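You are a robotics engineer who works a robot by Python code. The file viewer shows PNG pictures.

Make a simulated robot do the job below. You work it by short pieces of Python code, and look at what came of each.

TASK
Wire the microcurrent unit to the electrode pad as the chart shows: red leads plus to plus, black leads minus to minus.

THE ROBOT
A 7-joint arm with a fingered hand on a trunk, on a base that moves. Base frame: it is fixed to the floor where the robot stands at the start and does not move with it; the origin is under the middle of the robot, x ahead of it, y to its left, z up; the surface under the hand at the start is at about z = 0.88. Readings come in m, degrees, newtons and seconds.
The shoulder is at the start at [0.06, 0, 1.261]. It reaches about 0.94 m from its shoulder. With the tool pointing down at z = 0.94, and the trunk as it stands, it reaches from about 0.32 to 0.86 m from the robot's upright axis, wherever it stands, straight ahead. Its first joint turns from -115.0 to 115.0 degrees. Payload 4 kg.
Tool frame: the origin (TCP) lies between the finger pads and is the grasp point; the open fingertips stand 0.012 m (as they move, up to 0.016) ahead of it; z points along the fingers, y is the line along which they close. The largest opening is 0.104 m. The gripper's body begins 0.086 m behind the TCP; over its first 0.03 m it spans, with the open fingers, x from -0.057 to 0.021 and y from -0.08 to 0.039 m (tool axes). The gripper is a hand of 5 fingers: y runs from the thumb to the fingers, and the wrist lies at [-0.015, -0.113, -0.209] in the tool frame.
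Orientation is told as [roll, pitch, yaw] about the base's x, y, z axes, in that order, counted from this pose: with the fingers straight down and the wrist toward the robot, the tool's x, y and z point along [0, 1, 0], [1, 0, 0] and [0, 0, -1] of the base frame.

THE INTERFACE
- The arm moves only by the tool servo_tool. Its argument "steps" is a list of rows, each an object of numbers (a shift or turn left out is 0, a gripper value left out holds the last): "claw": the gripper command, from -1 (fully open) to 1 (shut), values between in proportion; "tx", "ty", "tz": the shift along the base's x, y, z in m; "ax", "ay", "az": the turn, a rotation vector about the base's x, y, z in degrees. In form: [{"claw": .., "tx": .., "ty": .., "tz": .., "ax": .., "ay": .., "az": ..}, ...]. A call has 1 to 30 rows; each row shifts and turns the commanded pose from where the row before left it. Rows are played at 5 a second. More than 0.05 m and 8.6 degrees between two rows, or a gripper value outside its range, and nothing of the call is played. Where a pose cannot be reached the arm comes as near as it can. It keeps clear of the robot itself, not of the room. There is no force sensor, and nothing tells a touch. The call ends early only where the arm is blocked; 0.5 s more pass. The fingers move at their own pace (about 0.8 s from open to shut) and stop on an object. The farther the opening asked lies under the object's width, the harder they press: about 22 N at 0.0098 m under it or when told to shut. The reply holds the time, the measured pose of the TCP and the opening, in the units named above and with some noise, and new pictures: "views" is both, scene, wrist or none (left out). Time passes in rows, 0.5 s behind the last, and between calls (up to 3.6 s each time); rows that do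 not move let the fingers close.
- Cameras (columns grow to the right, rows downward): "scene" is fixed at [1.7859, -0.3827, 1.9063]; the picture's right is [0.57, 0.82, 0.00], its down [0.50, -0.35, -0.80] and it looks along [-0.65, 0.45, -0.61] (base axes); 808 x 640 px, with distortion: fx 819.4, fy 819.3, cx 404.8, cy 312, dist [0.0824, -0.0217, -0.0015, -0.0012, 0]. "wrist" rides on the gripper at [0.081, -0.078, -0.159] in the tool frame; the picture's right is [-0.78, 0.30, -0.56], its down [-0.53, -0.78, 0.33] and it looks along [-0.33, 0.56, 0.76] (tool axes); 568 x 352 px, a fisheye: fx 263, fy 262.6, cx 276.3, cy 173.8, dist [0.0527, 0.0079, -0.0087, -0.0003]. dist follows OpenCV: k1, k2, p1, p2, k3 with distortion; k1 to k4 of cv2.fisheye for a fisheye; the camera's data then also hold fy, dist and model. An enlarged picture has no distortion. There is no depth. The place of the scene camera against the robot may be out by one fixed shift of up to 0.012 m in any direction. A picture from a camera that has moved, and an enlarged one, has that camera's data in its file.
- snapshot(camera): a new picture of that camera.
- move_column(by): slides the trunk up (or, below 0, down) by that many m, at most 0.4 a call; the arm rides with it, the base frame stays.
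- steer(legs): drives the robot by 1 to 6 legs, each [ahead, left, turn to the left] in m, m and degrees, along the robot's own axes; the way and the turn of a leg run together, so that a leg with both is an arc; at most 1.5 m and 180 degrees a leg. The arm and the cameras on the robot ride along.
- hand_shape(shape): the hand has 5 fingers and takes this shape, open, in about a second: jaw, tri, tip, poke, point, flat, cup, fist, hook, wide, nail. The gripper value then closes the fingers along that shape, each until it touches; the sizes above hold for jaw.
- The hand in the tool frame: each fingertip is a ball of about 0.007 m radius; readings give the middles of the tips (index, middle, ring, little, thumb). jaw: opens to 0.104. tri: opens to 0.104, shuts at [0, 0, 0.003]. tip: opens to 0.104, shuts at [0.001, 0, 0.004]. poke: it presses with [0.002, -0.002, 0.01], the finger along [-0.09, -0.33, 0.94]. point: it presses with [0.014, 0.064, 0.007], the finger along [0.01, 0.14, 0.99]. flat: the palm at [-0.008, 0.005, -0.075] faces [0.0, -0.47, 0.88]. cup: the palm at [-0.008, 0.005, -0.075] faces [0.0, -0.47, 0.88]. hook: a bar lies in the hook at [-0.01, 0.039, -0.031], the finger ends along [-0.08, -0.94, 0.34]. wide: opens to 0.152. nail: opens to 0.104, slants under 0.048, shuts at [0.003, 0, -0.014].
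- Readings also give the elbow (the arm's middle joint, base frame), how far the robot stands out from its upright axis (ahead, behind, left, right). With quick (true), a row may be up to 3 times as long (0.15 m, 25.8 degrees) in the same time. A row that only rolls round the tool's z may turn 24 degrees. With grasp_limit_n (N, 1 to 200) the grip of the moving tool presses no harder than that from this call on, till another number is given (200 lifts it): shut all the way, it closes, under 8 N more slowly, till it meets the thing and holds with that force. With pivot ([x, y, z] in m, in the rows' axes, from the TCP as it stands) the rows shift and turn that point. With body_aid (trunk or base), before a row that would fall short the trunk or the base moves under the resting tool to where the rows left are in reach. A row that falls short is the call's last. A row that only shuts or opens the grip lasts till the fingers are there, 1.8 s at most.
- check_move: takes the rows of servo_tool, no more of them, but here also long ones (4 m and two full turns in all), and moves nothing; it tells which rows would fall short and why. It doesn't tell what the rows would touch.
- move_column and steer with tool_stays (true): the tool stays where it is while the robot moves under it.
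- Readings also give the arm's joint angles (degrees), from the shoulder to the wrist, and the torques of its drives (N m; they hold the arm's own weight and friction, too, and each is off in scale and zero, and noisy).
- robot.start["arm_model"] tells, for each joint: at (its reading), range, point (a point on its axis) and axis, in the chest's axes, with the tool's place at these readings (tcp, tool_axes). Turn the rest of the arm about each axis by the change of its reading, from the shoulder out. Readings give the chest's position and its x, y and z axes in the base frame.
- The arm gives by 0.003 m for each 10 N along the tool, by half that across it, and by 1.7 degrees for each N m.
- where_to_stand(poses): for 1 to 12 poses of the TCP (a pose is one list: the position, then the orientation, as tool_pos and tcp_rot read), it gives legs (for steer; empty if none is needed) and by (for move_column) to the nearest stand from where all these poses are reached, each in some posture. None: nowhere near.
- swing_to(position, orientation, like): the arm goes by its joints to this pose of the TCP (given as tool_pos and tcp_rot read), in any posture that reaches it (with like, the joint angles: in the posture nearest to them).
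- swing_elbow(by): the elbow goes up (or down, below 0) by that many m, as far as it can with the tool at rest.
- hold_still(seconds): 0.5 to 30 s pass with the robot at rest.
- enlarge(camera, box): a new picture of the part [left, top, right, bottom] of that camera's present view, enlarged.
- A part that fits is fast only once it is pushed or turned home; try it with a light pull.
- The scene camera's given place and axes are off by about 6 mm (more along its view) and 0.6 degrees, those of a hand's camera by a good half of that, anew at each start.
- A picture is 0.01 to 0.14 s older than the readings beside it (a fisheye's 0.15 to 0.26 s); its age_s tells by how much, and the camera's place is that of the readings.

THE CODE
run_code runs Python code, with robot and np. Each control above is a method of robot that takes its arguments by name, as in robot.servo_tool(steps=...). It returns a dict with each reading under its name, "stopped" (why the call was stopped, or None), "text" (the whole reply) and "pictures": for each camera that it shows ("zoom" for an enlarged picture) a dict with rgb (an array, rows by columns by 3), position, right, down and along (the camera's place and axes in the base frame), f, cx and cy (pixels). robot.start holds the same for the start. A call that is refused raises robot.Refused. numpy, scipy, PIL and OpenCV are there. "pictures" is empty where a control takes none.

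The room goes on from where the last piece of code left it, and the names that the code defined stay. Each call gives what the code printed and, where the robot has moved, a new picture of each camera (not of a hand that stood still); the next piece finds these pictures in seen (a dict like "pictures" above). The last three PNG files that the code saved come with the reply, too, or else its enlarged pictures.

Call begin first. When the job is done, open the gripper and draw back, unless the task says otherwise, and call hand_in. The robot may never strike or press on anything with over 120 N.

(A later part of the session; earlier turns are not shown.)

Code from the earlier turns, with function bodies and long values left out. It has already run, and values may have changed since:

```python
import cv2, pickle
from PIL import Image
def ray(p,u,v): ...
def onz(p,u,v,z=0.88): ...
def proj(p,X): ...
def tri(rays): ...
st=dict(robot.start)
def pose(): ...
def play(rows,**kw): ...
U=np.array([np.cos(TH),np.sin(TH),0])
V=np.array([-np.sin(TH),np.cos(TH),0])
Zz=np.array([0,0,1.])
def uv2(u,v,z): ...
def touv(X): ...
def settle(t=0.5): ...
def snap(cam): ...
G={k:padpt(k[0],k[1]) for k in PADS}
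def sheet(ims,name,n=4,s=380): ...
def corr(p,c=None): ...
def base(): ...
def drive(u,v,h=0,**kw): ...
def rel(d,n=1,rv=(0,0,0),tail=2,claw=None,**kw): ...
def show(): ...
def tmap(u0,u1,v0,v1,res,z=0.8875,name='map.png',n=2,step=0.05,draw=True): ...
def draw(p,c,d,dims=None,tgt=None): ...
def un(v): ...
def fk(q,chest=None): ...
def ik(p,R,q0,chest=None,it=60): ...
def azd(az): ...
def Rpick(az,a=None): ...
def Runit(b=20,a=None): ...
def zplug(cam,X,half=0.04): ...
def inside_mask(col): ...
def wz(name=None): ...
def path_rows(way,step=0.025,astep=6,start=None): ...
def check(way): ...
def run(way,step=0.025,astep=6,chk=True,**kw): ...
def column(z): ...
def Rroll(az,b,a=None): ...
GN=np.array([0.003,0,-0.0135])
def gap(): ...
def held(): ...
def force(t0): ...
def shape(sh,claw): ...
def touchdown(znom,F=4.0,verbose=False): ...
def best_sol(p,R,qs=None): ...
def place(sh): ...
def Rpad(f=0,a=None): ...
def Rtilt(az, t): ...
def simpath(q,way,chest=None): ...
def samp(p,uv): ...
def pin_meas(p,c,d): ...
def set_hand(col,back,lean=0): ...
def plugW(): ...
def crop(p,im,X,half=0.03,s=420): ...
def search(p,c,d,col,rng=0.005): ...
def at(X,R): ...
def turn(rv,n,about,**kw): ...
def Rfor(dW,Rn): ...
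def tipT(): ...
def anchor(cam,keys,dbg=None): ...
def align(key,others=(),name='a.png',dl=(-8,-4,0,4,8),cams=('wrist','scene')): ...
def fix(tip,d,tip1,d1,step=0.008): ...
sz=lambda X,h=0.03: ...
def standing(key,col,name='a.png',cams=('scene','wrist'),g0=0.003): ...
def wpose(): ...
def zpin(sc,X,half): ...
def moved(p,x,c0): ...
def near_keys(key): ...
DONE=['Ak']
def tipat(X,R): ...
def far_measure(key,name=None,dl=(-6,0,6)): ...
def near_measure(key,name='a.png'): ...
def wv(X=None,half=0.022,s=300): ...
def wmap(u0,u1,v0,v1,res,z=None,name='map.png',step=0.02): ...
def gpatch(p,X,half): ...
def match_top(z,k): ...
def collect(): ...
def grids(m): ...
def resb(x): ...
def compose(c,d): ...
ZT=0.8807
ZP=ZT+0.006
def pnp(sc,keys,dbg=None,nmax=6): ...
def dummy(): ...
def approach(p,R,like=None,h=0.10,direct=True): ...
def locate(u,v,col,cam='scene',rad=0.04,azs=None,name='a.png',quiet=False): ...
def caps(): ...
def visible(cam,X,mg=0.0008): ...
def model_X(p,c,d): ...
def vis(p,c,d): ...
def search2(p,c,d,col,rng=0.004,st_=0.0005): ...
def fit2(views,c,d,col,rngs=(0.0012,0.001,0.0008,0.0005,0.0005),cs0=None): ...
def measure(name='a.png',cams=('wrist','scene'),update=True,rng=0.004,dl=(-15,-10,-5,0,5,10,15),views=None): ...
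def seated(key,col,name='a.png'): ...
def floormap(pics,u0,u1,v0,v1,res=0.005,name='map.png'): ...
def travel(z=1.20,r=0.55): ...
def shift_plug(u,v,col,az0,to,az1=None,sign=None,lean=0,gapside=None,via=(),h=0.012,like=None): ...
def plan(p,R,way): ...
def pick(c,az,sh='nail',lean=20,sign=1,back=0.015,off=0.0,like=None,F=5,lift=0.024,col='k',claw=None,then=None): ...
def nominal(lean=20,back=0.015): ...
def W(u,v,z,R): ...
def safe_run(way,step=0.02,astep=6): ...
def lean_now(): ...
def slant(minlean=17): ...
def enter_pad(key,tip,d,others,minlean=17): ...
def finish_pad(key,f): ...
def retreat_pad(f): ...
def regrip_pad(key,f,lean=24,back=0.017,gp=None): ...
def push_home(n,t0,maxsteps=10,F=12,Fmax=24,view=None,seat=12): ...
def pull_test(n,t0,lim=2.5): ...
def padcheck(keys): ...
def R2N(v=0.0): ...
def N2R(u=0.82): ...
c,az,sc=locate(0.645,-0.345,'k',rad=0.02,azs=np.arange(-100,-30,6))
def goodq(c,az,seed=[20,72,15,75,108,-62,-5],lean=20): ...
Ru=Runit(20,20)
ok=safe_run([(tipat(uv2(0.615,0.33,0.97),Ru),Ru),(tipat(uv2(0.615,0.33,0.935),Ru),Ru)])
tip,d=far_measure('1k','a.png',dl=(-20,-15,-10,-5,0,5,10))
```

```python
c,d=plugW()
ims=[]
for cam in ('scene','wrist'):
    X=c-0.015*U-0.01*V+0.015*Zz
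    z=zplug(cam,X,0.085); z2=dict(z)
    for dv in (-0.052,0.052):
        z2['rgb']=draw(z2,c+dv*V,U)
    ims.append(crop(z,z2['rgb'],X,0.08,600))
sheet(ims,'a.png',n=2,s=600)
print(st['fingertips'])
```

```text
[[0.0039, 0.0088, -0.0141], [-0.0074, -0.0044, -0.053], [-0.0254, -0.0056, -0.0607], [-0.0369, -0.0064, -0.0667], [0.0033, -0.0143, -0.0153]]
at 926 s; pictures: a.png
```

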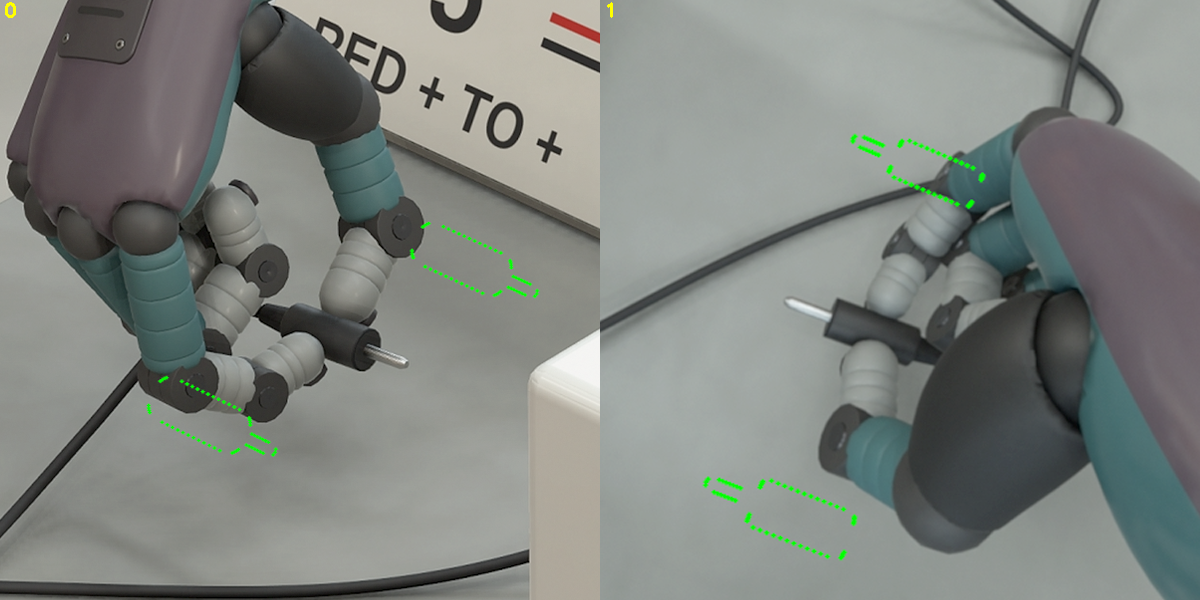

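```python
X=c-0.015*U-0.01*V+0.015*Zz
zs=[zplug(cam,X,0.085) for cam in ('scene','wrist')]
def unc(z,px,half=0.08,s=600):
    k=z['f']/((X-z['position'])@z['along']); u0=proj(z,X)[0]; uv=u0+(np.array(px)-s/2)/(s/2)*half*k
    return ray(z,*uv)
pts={'PIP':((178,382),(358,180)),'DIP':((258,392),(305,250)),'MCP':((145,232),(445,135)),'thIP':((385,225),(245,442)),'itip':((305,352),(290,298)),'ttip':((345,292),(268,362)),'thMP':((340,115),(350,505))}
p,R=pose(); KN={}
for k,(a,b) in pts.items():
    r1,r2=unc(zs[0],a),unc(zs[1],b)
    if isinstance(r1,tuple): P,e=tri([r1,r2])
    else: P,e=tri([(zs[0]['position'],r1),(zs[1]['position'],r2)])
    KN[k]=(P-p)@R
    print(k,'tool',(KN[k]*1000).round(1),'rel plug uvz',(touv(P-c)*1000).round(1),np.round(np.array(e)*1000,1))
```

```text
PIP tool [  4.4  43.7 -37. ] rel plug uvz [-20.2 -51.    6.5] [0.8 0.8]
DIP tool [  3.8  25.7 -17.2] rel plug uvz [-14.  -27.7  -5.2] [0.4 0.4]
MCP tool [ 11.3  30.9 -79.5] rel plug uvz [-28.2 -53.4  50.5] [0.3 0.3]
thIP tool [  4.8 -34.6 -23.4] rel plug uvz [-15.3  26.9  21.2] [1.8 1.8]
itip tool [  4.    8.3 -16.2] rel plug uvz [-13.6 -11.1  -0.1] [0.7 0.7]
ttip tool [  4.4 -12.5 -19. ] rel plug uvz [-14.1   7.6   9.6] [0.6 0.6]
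thMP tool [ -6.8 -45.8 -51.6] rel plug uvz [-35.9  29.7  46.2] [0.1 0.1]
at 926 s; pictures: 1419_zoom.png, 1421_zoom.png
```

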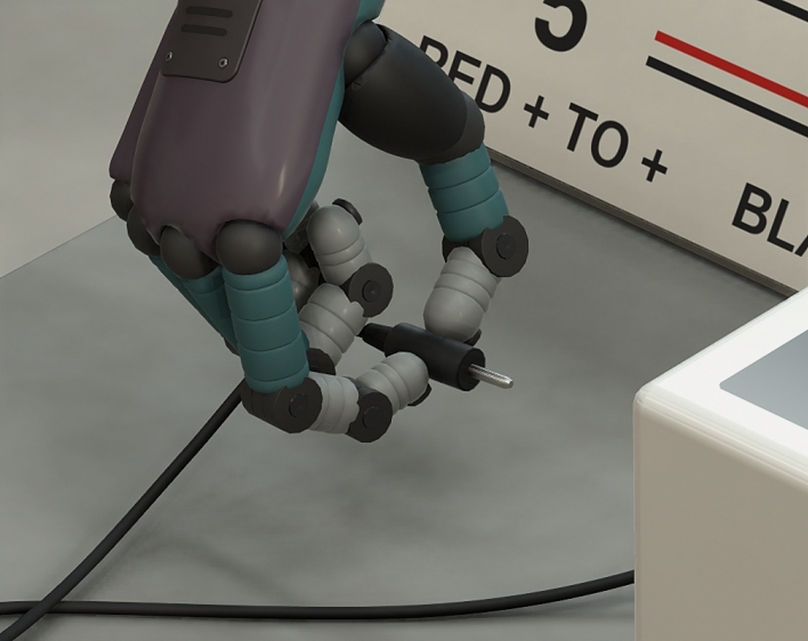

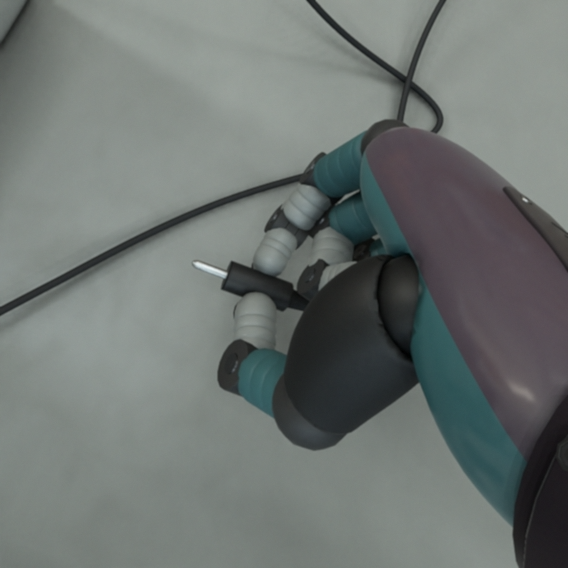

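```python
x,Rx,P,A=fk(st['joint angles']); print([touv(a).round(3).tolist() for a in P])
p,R=pose(); Wp=p+R@np.array([-0.015,-0.113,-0.209]); print(touv(Wp))
z=zplug('scene',Wp-0.06*Zz+0.06*V,0.26); im=z['rgb'].copy()
k=z['f']/((Wp-z['position'])@z['along'])
for r_ in (0.04,0.05): cv2.circle(im,tuple(int(a) for a in proj(z,Wp)[0]),int(r_*k),(0,255,0),1)
for u_ in (0.415,0.695):
    for v_,z_ in ((0.477,ZT),(0.606,1.094)): cv2.drawMarker(im,tuple(int(a) for a in proj(z,uv2(u_,v_,z_))[0]),(255,0,255),cv2.MARKER_CROSS,14)
Image.fromarray(im).save('a.png')
```

```text
[[0.152, 0.255, 1.147], [0.152, 0.255, 1.247], [0.238, 0.24, 1.306], [0.438, 0.206, 1.443], [0.458, 0.259, 1.346], [0.5, 0.372, 1.141], [0.519, 0.351, 1.077]]
[0.5029 0.3731 1.1409]
at 926 s; pictures: a.png
```

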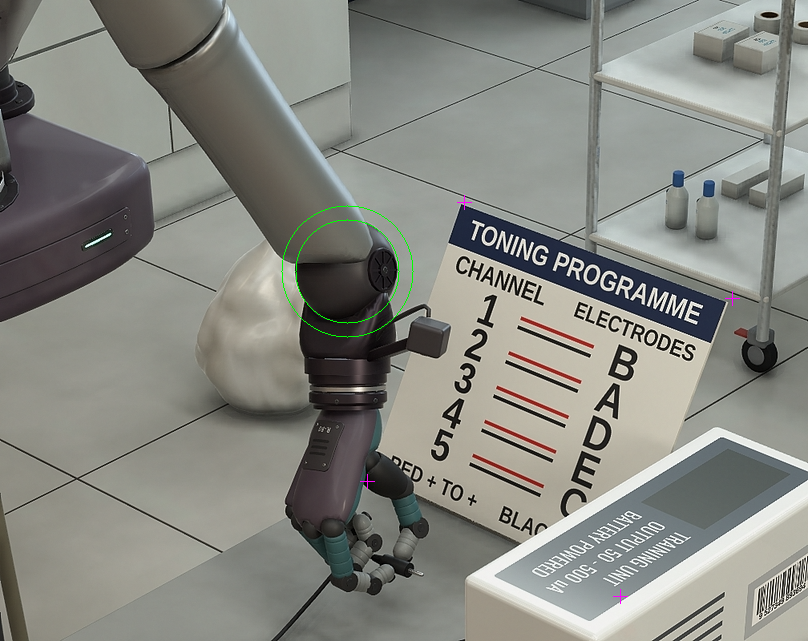

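```python
Rk=Rpick(25,17)
safe_run([W(0.56,0.325,0.925,Rk),W(0.585,0.345,ZP+0.008,Rk)])
place('nail')
Rp_=Rpick(90,35)
run([W(0.585,0.35,0.99,Rk),W(0.60,0.40,0.98,Rp_)])
play([{'claw':1.0},{},{}],grasp_limit_n=10); print(st['fingertips'])
run([(uv2(0.60,0.455,0.905)-Rp_@GN,Rp_)])
def chartfit():
    s=snap('scene'); s['cam']='scene'; sc=corr(s)
    z=zplug('scene',uv2(0.55,0.54,0.98),0.24); Image.fromarray(z['rgb']).save('a.png'); return z
zc0=chartfit()
```

```text
t 929.6 uvz [0.5859 0.3426 0.8784] rot [17.0, -0.1, -51.8] open 0.0068 q [-4.3, 64.3, 24.4, 111.7, 71.2, -57.8, 7.8]
t 936.7 uvz [0.6025 0.4076 0.9679] rot [34.8, 0.2, 13.7] open 0.0219 q [33.7, 60.9, 41.0, 119.0, -12.3, -23.3, 3.9]
[[0.0037, 0.0026, -0.0142], [-0.0094, -0.0043, -0.0525], [-0.0251, -0.0067, -0.0601], [-0.0363, -0.0082, -0.066], [0.0034, -0.0067, -0.0148]]
t 940.8 uvz [0.5995 0.459  0.8933] rot [35.2, 0.0, 13.3] open 0.0 q [22.9, 74.3, 36.9, 112.5, -9.1, -33.7, -0.1]
at 941 s; pictures: scene, wrist, a.png
```

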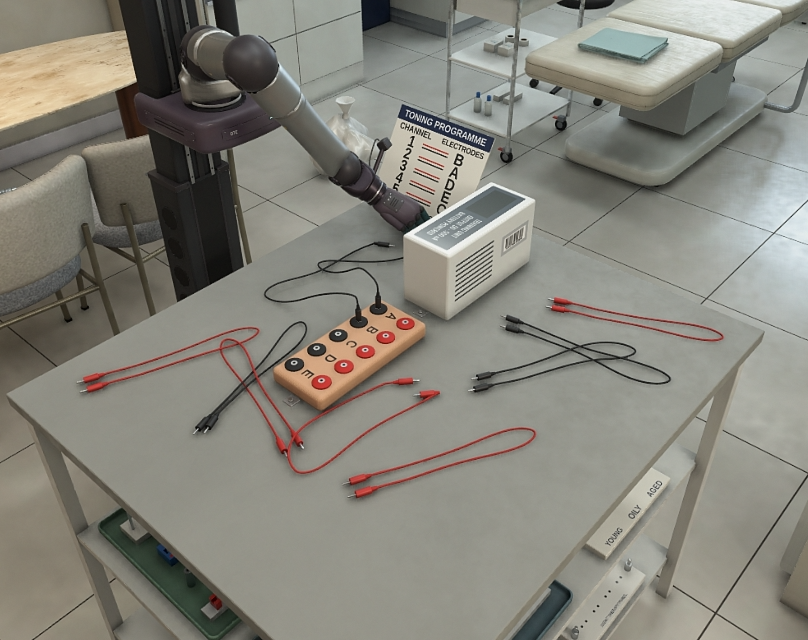

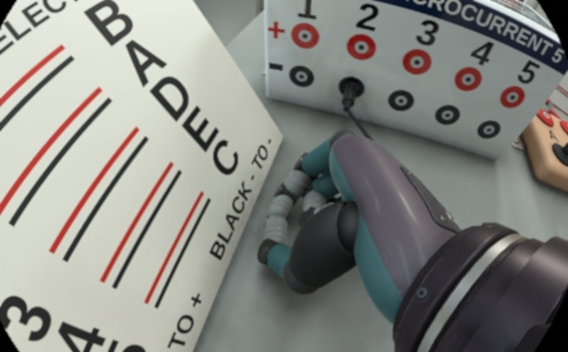

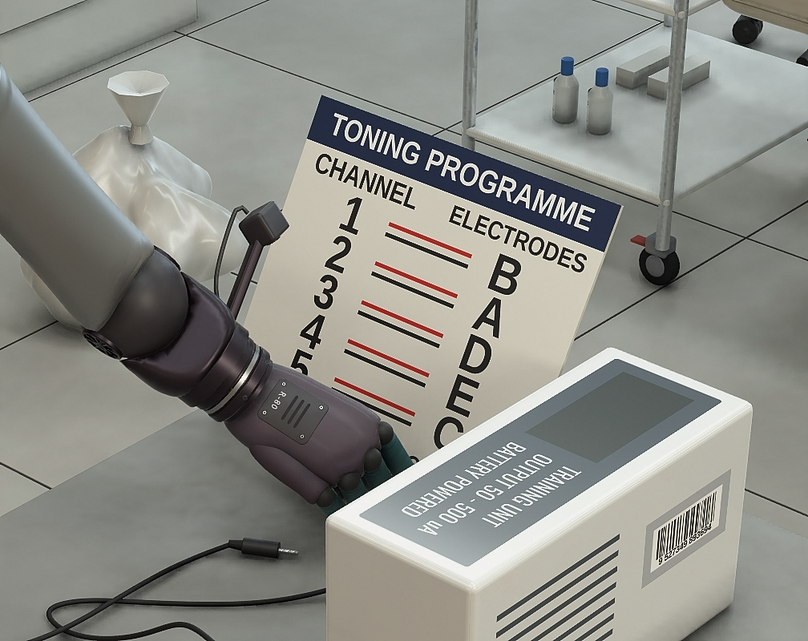

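```python
def chart_top(X=None,half=0.24):
    z=zplug('scene',uv2(0.55,0.54,0.98) if X is None else X,half); im=z['rgb'].astype(int)
    m=((im[...,2]>im[...,0]+18)&(im.mean(2)<80)&(im[...,2]>im[...,1]+12)).astype(np.uint8); m=cv2.morphologyEx(m,cv2.MORPH_CLOSE,np.ones((9,9)))
    n,l,s_,_=cv2.connectedComponentsWithStats(m); k=1+s_[1:,4].argmax(); y,x=np.nonzero(l==k)
    i=np.argmin(y+0.3*x); j=np.argmax(x-0.3*y)
    return [touv(onz(z,x[a],y[a],1.094))[:2].round(4) for a in (i,j)]
c0=chart_top(); print(c0); t0=np.array(st['joint torques'])
for i in range(14):
    rel((0.012 if i==0 else 0.005)*V,2,tail=1); ct=chart_top(); f=touv(force(t0)); print(round(touv(pose()[0])[1],3),ct,f.round(1))
    if ct[1][1]-c0[1][1]>0.026 or np.linalg.norm(f)>12: break
rel(-0.04*V+0.02*Zz,3); print(chart_top()); chartfit()
```

```text
[array([0.4164, 0.6008]), array([0.6935, 0.5963])]
0.472 [array([0.4164, 0.6008]), array([0.6935, 0.5963])] [-0.8 -0.9  1.2]
0.475 [array([0.4164, 0.6008]), array([0.6926, 0.5976])] [-0.2 -0.2 -0.3]
0.48 [array([0.4164, 0.6008]), array([0.6926, 0.5976])] [ 0.2  0.5 -0.8]
0.487 [array([0.4164, 0.6008]), array([0.6935, 0.5963])] [-1.3 -1.1  1.8]
0.489 [array([0.4164, 0.6031]), array([0.6932, 0.6002])] [-0.9 -1.2  0.5]
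0.495 [array([0.4157, 0.605 ]), array([0.6931, 0.6062])] [ 0.3 -0.4 -0.6]
0.5 [array([0.4145, 0.6087]), array([0.6905, 0.6144])] [-0.7 -1.2  0.3]
0.505 [array([0.4138, 0.6106]), array([0.6902, 0.6183])] [-1.  -1.8  1.9]
0.511 [array([0.4126, 0.6143]), array([0.6891, 0.6257])] [-1.5 -2.5  2.9]
[array([0.4126, 0.6143]), array([0.6891, 0.6257])]
at 950 s; pictures: scene, wrist, a.png
```

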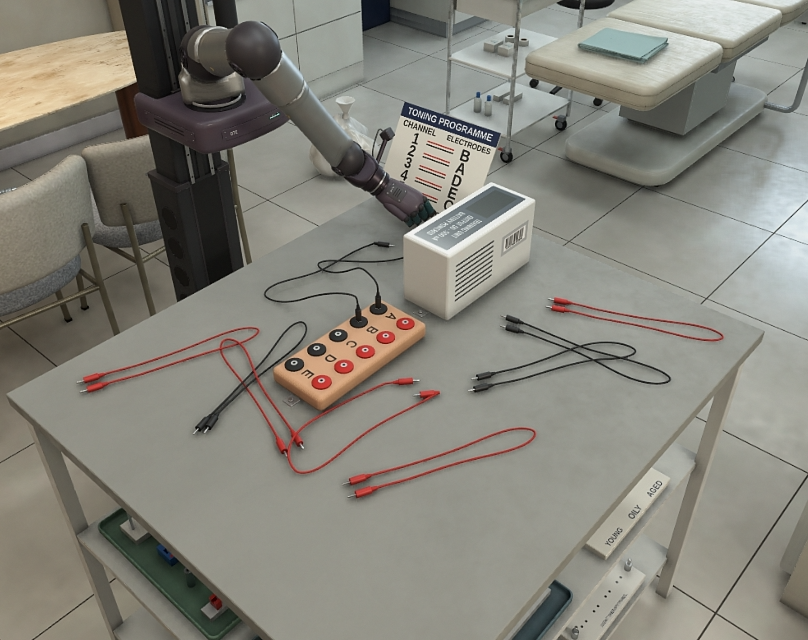

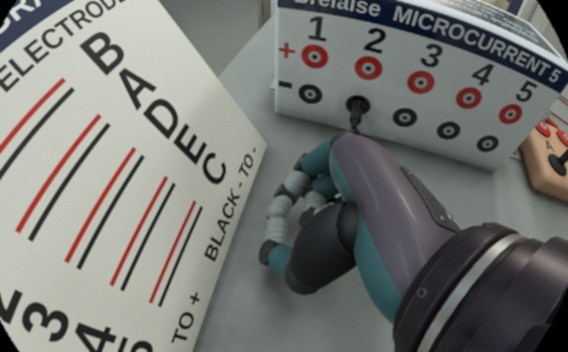

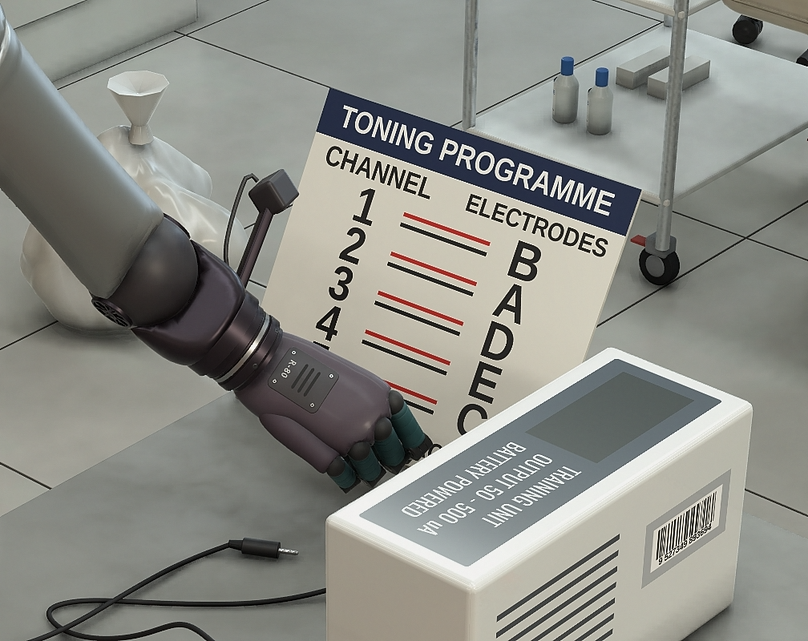

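```python
rel(-0.06*V+0.10*Zz,4)
c,az,sc=locate(0.585,0.345,'k',rad=0.025,azs=np.arange(-10,60,6),name=None)
ok=pick(c,az,like=goodq(c,az,seed=[0,64,24,111,75,-57,8]))
if ok:
    Ru=Runit(20,20)
    ok=safe_run([(tipat(uv2(0.615,0.33,0.94),Ru),Ru)])
    tip,d=far_measure('1k','a.png',dl=(-20,-15,-10,-5,0,5,10)); print(touv(tip),touv(d))
```

```text
Traceback (most recent call last):
  File "code109", line 3, in <module>
    c,az,sc=locate(0.585,0.345,'k',rad=0.025,azs=np.arange(-10,60,6),name=None)
            ~~~~~~^^^^^^^^^^^^^^^^^^^^^^^^^^^^^^^^^^^^^^^^^^^^^^^^^^^^^^^^^^^^^
  File "code76", line 12, in locate
    I=samp(z,uv-n*0.0011*k+sh); O=samp(z,uv+n*0.0011*k+sh)
  File "code54", line 5, in samp
    return cv2.remap(p['_g'],uv[...,0],uv[...,1],cv2.INTER_LINEAR,borderMode=cv2.BORDER_REPLICATE).reshape(*sh,3)
           ~~~~~~~~~^^^^^^^^^^^^^^^^^^^^^^^^^^^^^^^^^^^^^^^^^^^^^^^^^^^^^^^^^^^^^^^^^^^^^^^^^^^^^^
cv2.error: OpenCV(4.12.0) /io/opencv/modules/imgproc/src/imgwarp.cpp:1713: error: (-215:Assertion failed) dst.cols < SHRT_MAX && dst.rows < SHRT_MAX && src.cols < SHRT_MAX && src.rows < SHRT_MAX in function 'remap'
at 951 s; pictures: scene, wrist, 1478_zoom.png
```

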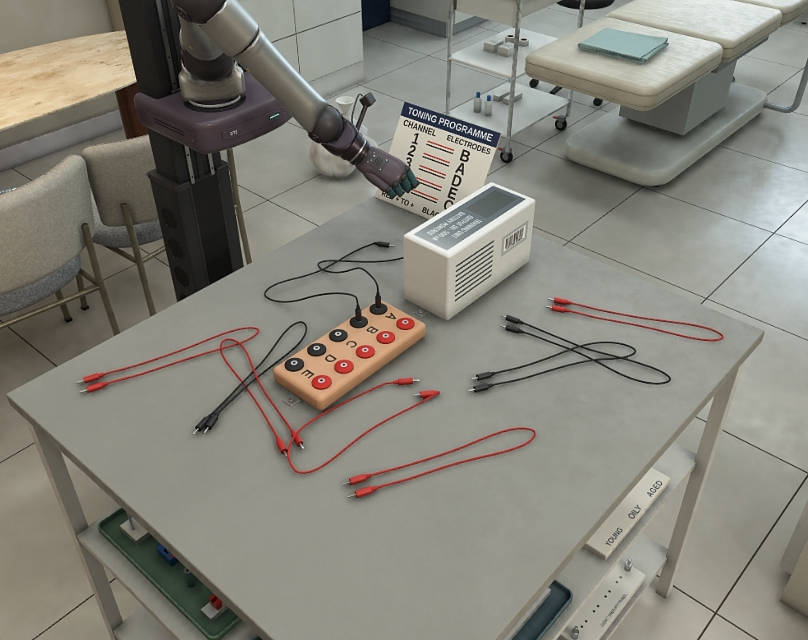

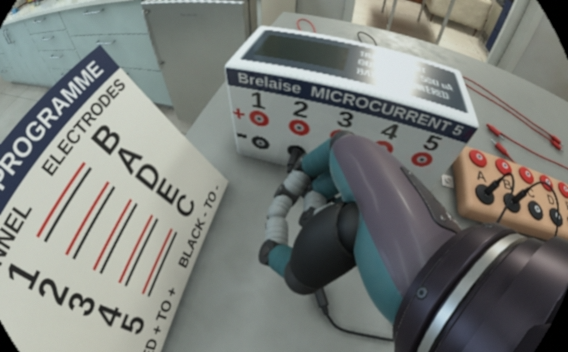

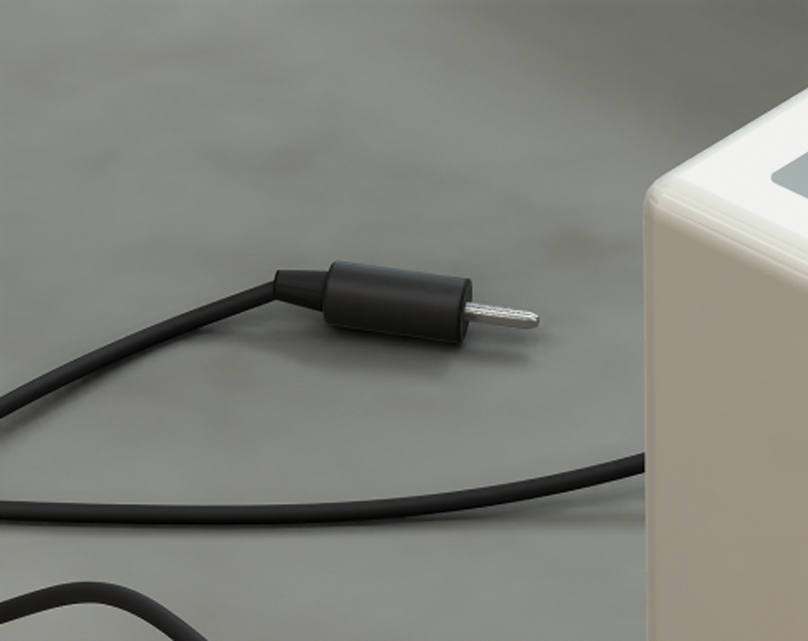

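```python
_samp0=samp
def samp(p,uv):
    uv=np.asarray(uv); sh=uv.shape[:-1]; fl=uv.reshape(-1,2)
    if len(fl)<=30000: return _samp0(p,uv)
    return np.concatenate([_samp0(p,fl[i:i+30000]) for i in range(0,len(fl),30000)]).reshape(*sh,3)
c,az,sc=locate(0.585,0.345,'k',rad=0.025,azs=np.arange(-10,60,6),name=None)
ok=sc>0.9 and pick(c,az,like=goodq(c,az,seed=[0,64,24,111,75,-57,8]))
if ok:
    Ru=Runit(20,20)
    ok=safe_run([(tipat(uv2(0.615,0.33,0.94),Ru),Ru)])
    tip,d=far_measure('1k','a.png',dl=(-20,-15,-10,-5,0,5,10)); print(touv(tip),touv(d))
```

```text
scene plug mid [0.5806 0.3473] az 16.5 score 1.28 err 0.13
q [-25.  62.   5. 110.  85. -45.  18.] 0.0 1.41
t 956.7 uvz [0.5806 0.3472 1.1794] rot [20.0, -0.1, -59.8] open 0.0 q [-6.1, 14.9, 26.3, 114.4, 122.2, -60.2, -34.3]
t 958.6 uvz [0.5815 0.3478 0.9726] rot [19.8, -0.1, -60.3] open 0.0 q [-15.7, 45.9, 15.8, 116.5, 93.5, -51.2, 4.0]
t 961.3 uvz [0.5537 0.3404 0.9184] rot [20.1, 0.0, -59.9] open 0.0216 q [-18.3, 54.3, 13.2, 118.6, 83.5, -50.5, 18.1]
scene plug mid [0.5797 0.3484] az 26.7 score 1.26 err 0.04
wrist plug mid [0.5818 0.3474] az 31.7 score 1.22 err 0.06
t 963.0 uvz [0.5813 0.3467 0.8892] rot [19.9, -0.1, -47.4] open 0.0216 q [-17.1, 59.1, 9.9, 116.0, 67.3, -46.6, 18.7]
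touch [(0.8758, np.float64(-1.5)), (0.8734, np.float64(0.1)), (0.874, np.float64(2.6)), (0.8738, np.float64(4.2))]
gap 0.0226 0.0228 open 0.0057
t 972.4 uvz [0.59   0.3331 0.9273] rot [20.4, 20.1, -76.5] open 0.0057 q [-4.0, 49.9, 16.9, 114.0, 95.9, -34.4, 12.5]
front [14.5 -3.2 -7.8] lean 22.3 side -3.9 back 12.9 off [-0.4 -0.4  0.8] skew 0.2 ['29/31+7', '27/31+7'] gap 0.0228
   pnp 1k 2r 3k 3r 4k 4r rot [-0.09 -0.03  0.03] shift [-0.3  0.1 -1.5] res 0.03
   dist 188.1 skew 0.3 front [15.  -3.7 -8.8]
[0.6146 0.3331 0.9397] [ 0.9972  0.0749 -0.0077]
at 972 s; pictures: scene, wrist, w.png, a.png
```

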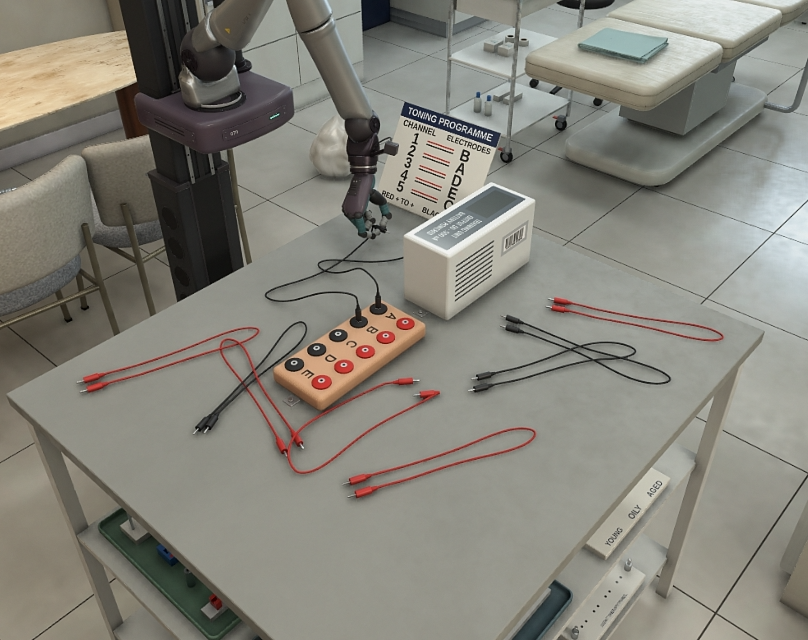

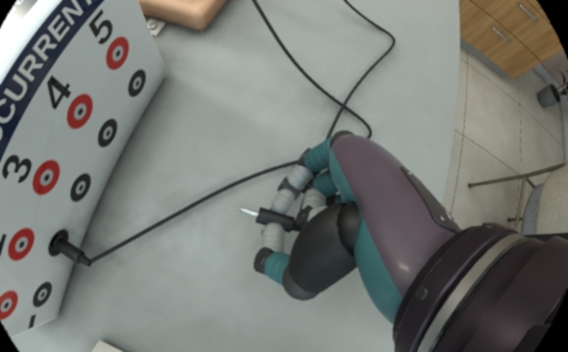

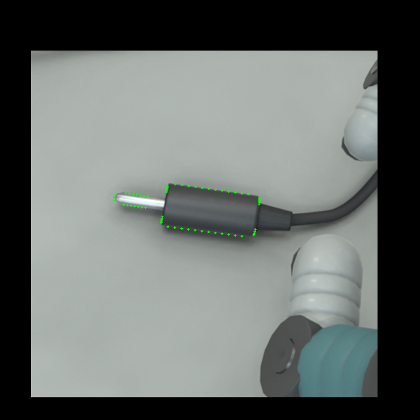

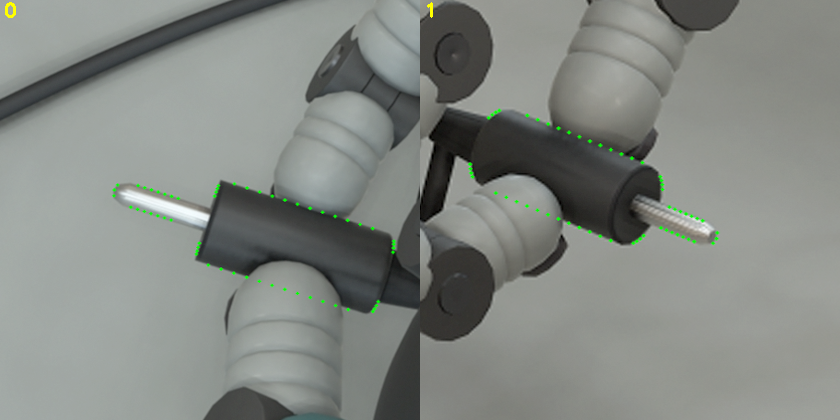

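```python
dU=un(U+0.03*Zz-0.01*V)
def unit_pre(key,roll=20):
    R1=Rfor(dU,Runit(roll,20)); g=G[key]
    way=[(tipat(g-0.085*U+0.04*Zz-0.03*V*(key[0]=='1'),Runit(20,20) if key[0]=='1' else R1),Runit(20,20) if key[0]=='1' else R1),(tipat(g-0.05*U+0.02*Zz,R1),R1),(tipat(g-0.036*U,R1),R1)]
    if not safe_run(way,step=0.015,astep=4): return None,None
    tip,d=near_measure(key,name=None)
    fix(tip,d,g-0.022*U,dU,step=0.005)
    return near_measure(key,name='a.png')
tip,d=unit_pre('1k',roll=4)
chartfit.__call__ and Image.fromarray(zplug('scene',uv2(0.66,0.53,1.05),0.2)['rgb']).save('b.png')
```

```text
t 977.8 uvz [0.6874 0.4712 0.9068] rot [23.5, 4.0, -80.8] open 0.0057 q [-23.3, 71.0, 21.2, 71.9, 112.7, -68.3, -1.0]
   pnp 1k 1r 2r 3k 3r 4k rot [ 0.17 -0.02  0.06] shift [-0.4  0.2 -0.3] res 0.03
   tip-socket uvz mm [-37.2  -1.3  -1.8] axis [ 1.    -0.006  0.026] ['27/29+7'] gap 0.0228
   pnp 1k 1r 2r 3k 3r 4r rot [0.06 0.05 0.06] shift [-1.   0.1 -0. ] res 0.03
   tip-socket uvz mm [-22.1   1.6   1.3] axis [ 1.    -0.004  0.027] ['23/28+0'] gap 0.0228
at 979 s; pictures: scene, wrist, a.png, b.png
```

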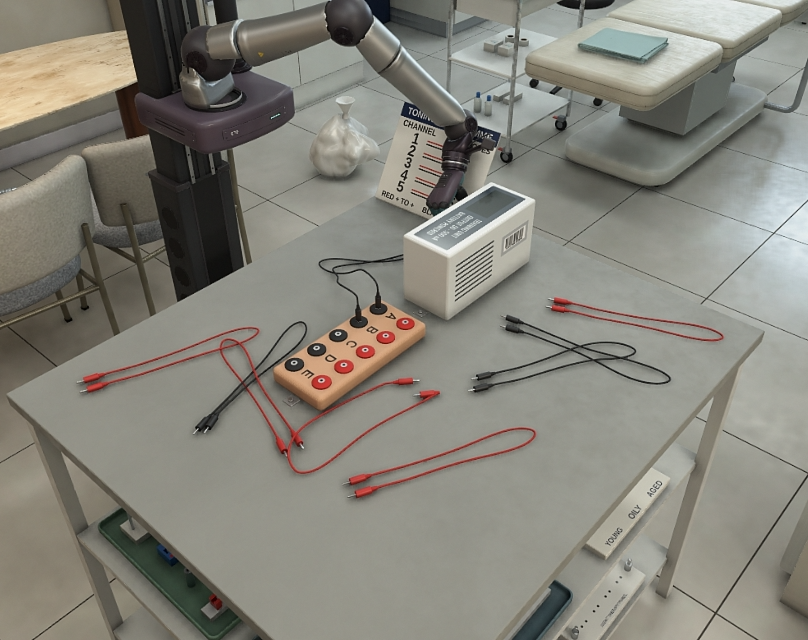

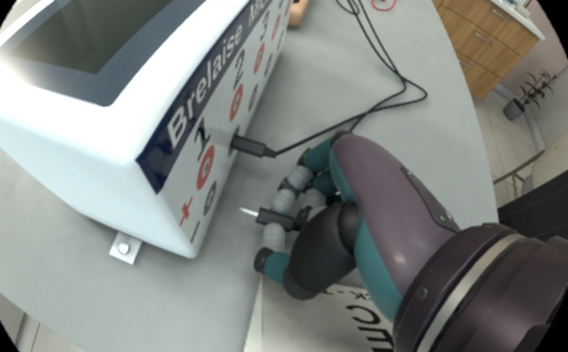

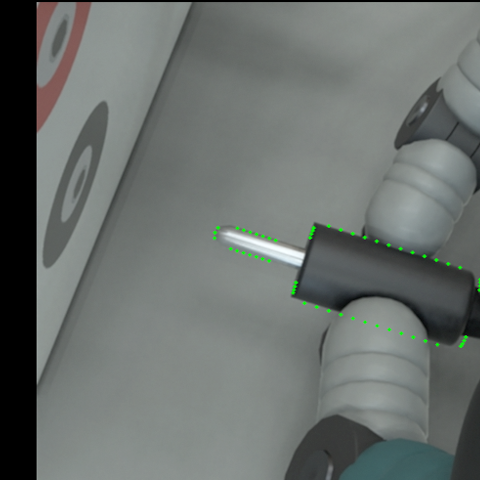

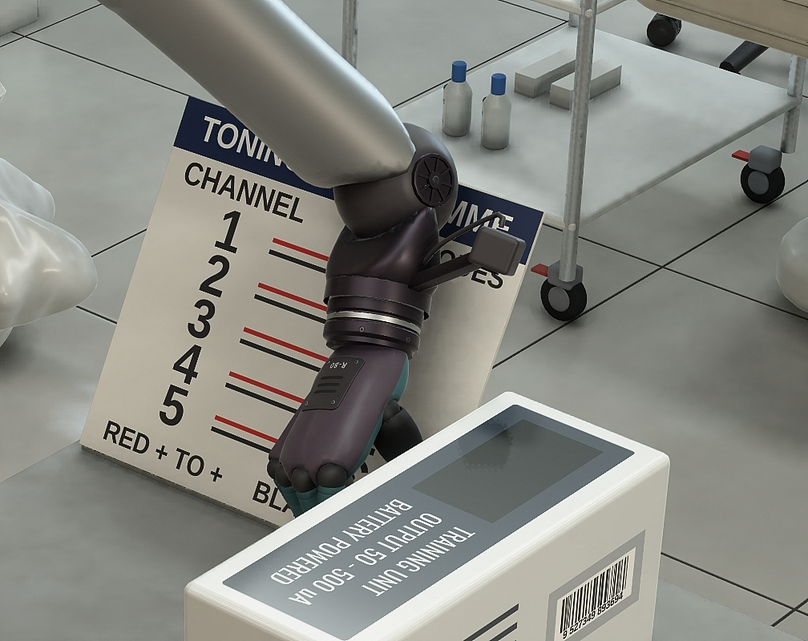

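```python
def unit_enter(key,tip,d):
    g=G[key]; rel(g-0.014*U-tip,2,tail=2)
    tip,d=near_measure(key,name=None)
    if np.linalg.norm((tip-g)-((tip-g)@U)*U)>0.003: print('off'); return None
    t0=np.array(st['joint torques'])
    rel(g-0.003*U-tip,3,tail=2); ims=[wv()]; log=[]
    for i in range(7):
        rel(0.0015*U,1,tail=1); f=touv(force(t0)); log.append((round(-3+1.5*(i+1),1),f.round(1).tolist(),round(gap()*1000,1)))
        if i%2==0: ims.append(wv())
        if -f[0]>3.5 or not held(): break
    print(log); ims.append(wv()); sheet(ims[-6:],'a.png',n=3,s=300); return t0
t0=unit_enter('1k',tip,d)
```

```text
pnp 1k 1r 2r 3k 3r rot [0.06 0.07 0.12] shift [-1.8  0.4  0.3] res 0.05
   tip-socket uvz mm [-14.3   0.7   1. ] axis [ 1.    -0.006  0.028] ['21/29+0'] gap 0.0228
[(-1.5, [0.2, -0.0, -0.9], 22.8), (0.0, [0.6, -0.3, -1.1], 22.8), (1.5, [0.0, 0.1, -0.8], 22.0), (3.0, [-0.8, 0.1, -0.6], 22.0), (4.5, [-1.3, -0.4, -1.1], 22.0), (6.0, [-3.4, -0.2, -0.7], 21.2), (7.5, [-3.1, 0.1, -0.3], 21.2)]
at 985 s; pictures: scene, wrist, a.png
```

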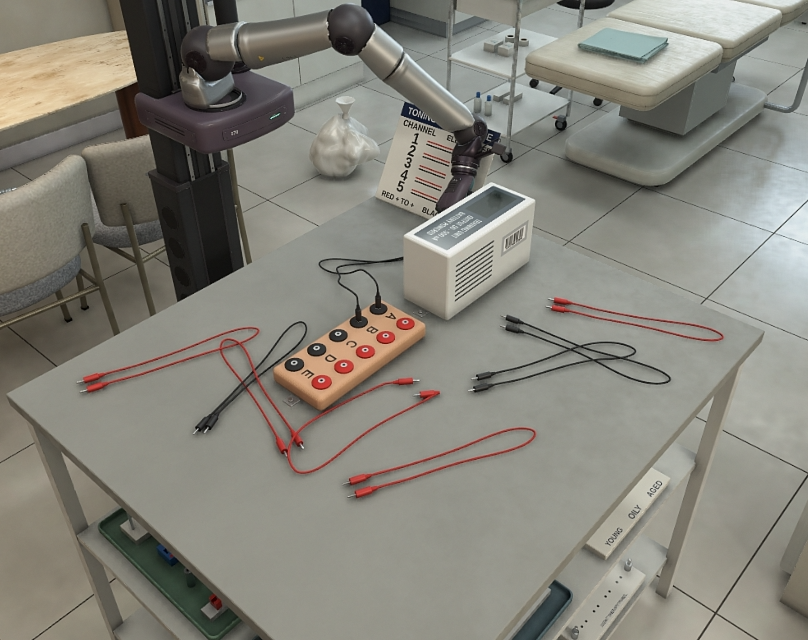

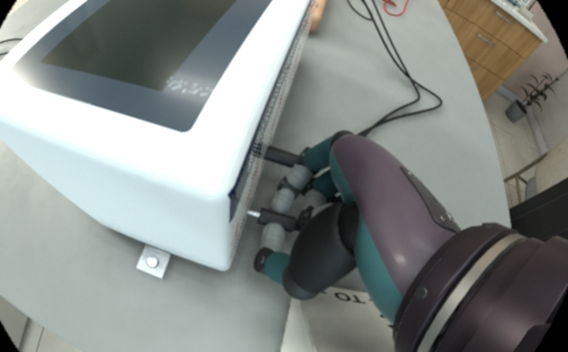

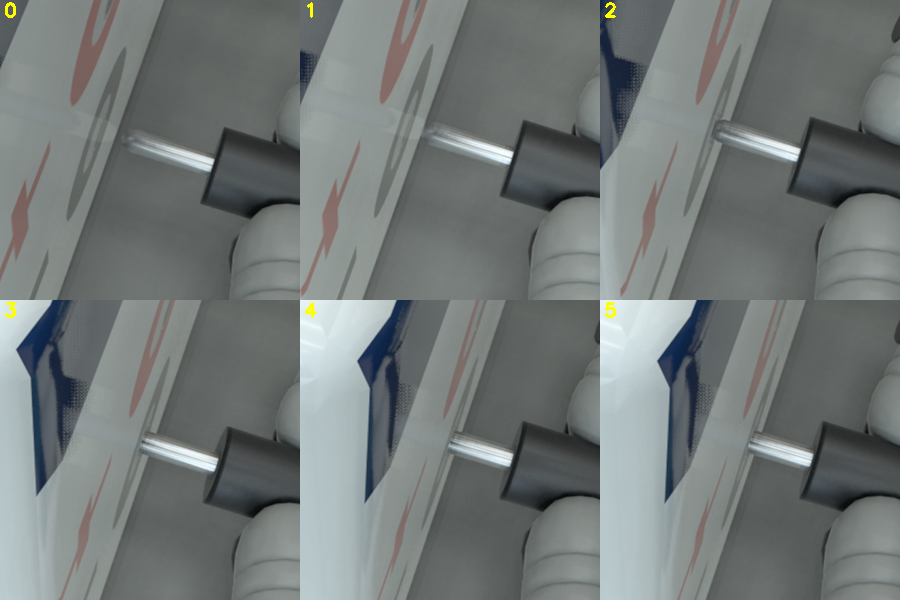

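```python
rel(0.0007*Zz,1,tail=1)
ok,ims=push_home(U,t0,maxsteps=9,view=lambda:wv()); sheet(ims[-6:],'a.png',n=3,s=300); print(touv(force(t0)).round(1))
```

```text
push [(0.5, 4.4, 21.1), (1.6, 7.0, 21.5), (2.4, 10.0, 20.4), (2.9, 11.5, 20.4), (9.0, 8.1, 20.4), 'snap', (8.8, 11.8, 20.6), (8.9, 13.6, 20.6)]
[-13.6  -0.5   2. ]
at 991 s; pictures: scene, wrist, a.png
```

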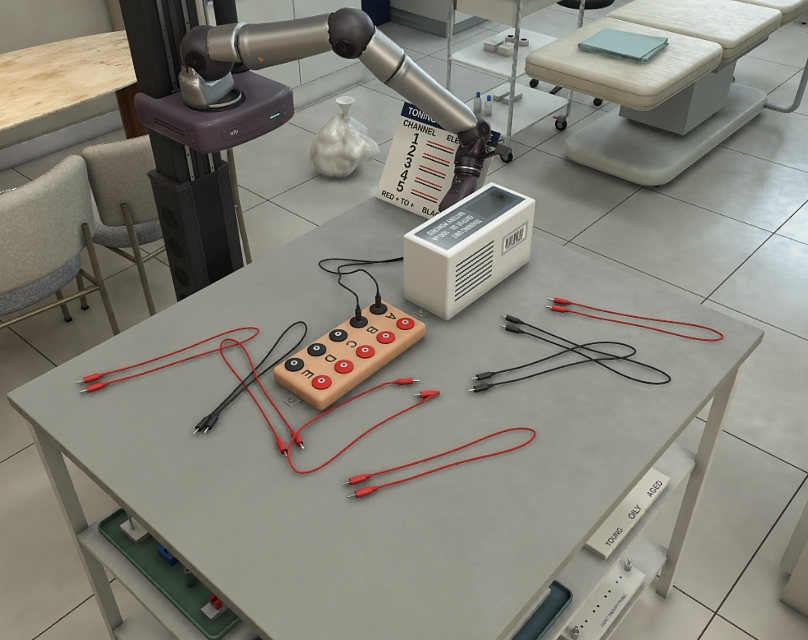

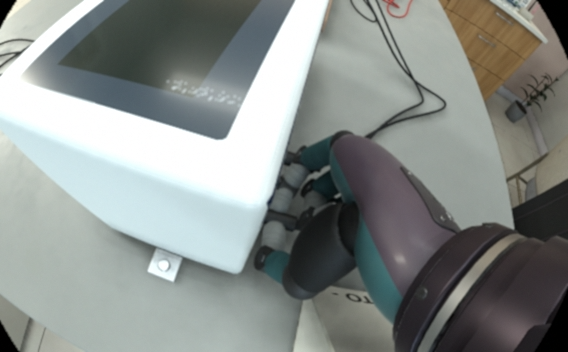

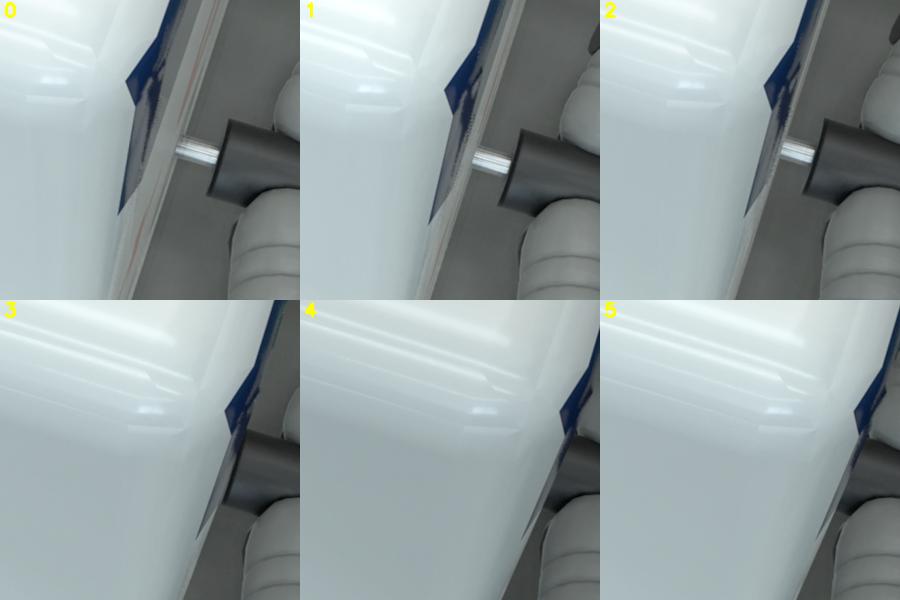

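```python
def unit_release(key,t0,claw=0.68):
    okp=pull_test(U,t0)
    play([{'claw':claw},{},{}]); rel(0.03*Zz-0.015*U,4); rel(0.02*Zz-0.065*U-(0.02*V if key[0]=='1' else 0*V),4); settle()
    g=seated(key,key[1]); return okp,g
rel(0.0012*U,1,tail=1); print(touv(force(t0)).round(1),gap())
print(unit_release('1k',t0)); seated('2k','k',name='b.png')
```

```text
[-14.2  -1.2   1.5] 0.0206
pull [(0.4, 11.6), (-0.0, 8.7), (-0.3, 6.1), (-0.0, 3.8), (-0.6, 0.6), (-0.7, -0.6), (-2.6, -3.5)] gap 0.0197
   pnp 1r 2r 3k 3r 4k 4r rot [-0.03  0.   -0.01] shift [-0.7 -1.1 -0.6] res 0.01
1k shoulder gap 0.7 mm miss 0.0 ['30/40+0']
(np.True_, 0.6657925691596949)
   pnp 2r 3k 3r 1r 4k 4r rot [-0.03  0.   -0.01] shift [-0.7 -1.1 -0.7] res 0.01
2k shoulder gap 0.5 mm miss 0.1 ['29/40+0']
at 1001 s; pictures: scene, wrist, a.png, b.png
```

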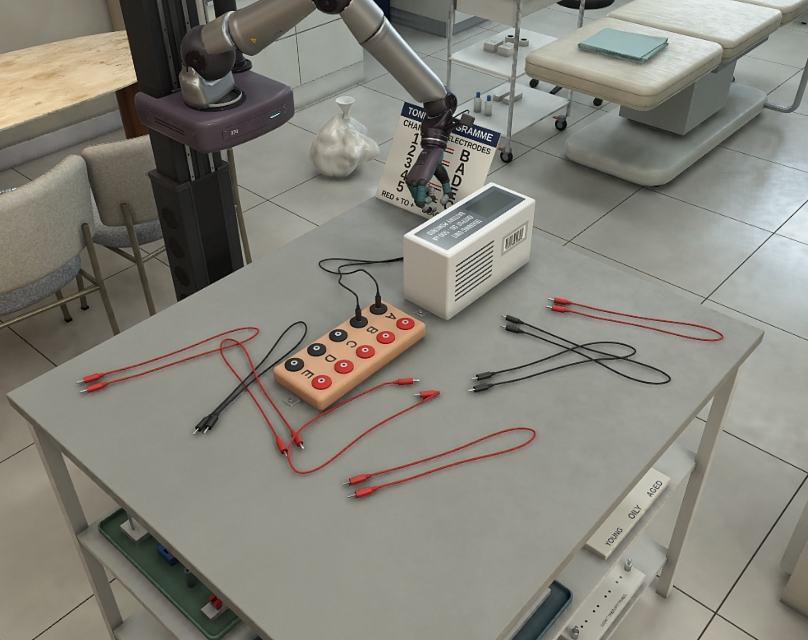

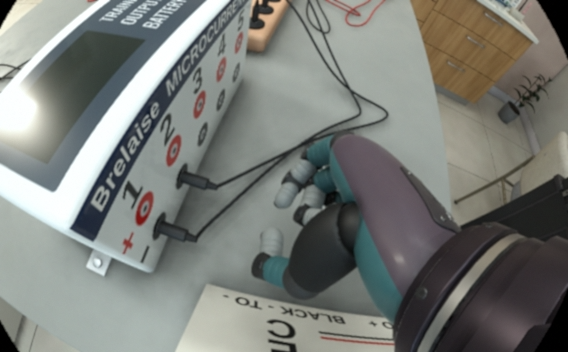

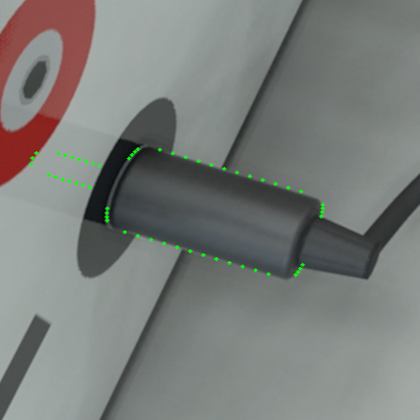

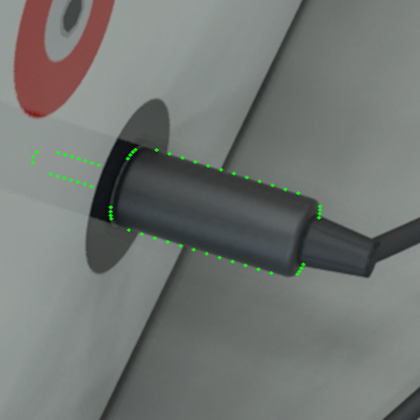

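```python
DONE.append('1k')
rel(0.08*Zz-0.06*V-0.03*U,4); rel(0.13*Zz-0.05*V,4)
travel(); drive(0.095,-0.2,0)
c1,az1,s1=locate(0.745,-0.262,'k',rad=0.007,azs=np.arange(-100,-50,5),name='a.png')
c2,az2,s2=locate(0.728,-0.278,'k',rad=0.007,azs=np.arange(-100,-50,5),name='b.png')
tmap(0.42,1.0,-0.46,0.1,0.0008,n=2)
```

```text
t 1008.9 uvz [0.6441 0.2534 1.1996] rot [0.1, 0.0, 13.5] open 0.0167 q [4.3, 12.6, 1.7, 108.1, 3.5, 22.3, -5.4]
base [ 0.089 -0.195 -0.2  ] out [0.611, 0.276, 0.276, 0.276]
scene plug mid [ 0.738  -0.2649] az -73.0 score 0.75 err 0.12
scene plug mid [ 0.7281 -0.2777] az -73.5 score 1.12 err 0.02
at 1012 s; pictures: scene, wrist, a.png, b.png, map.png
```

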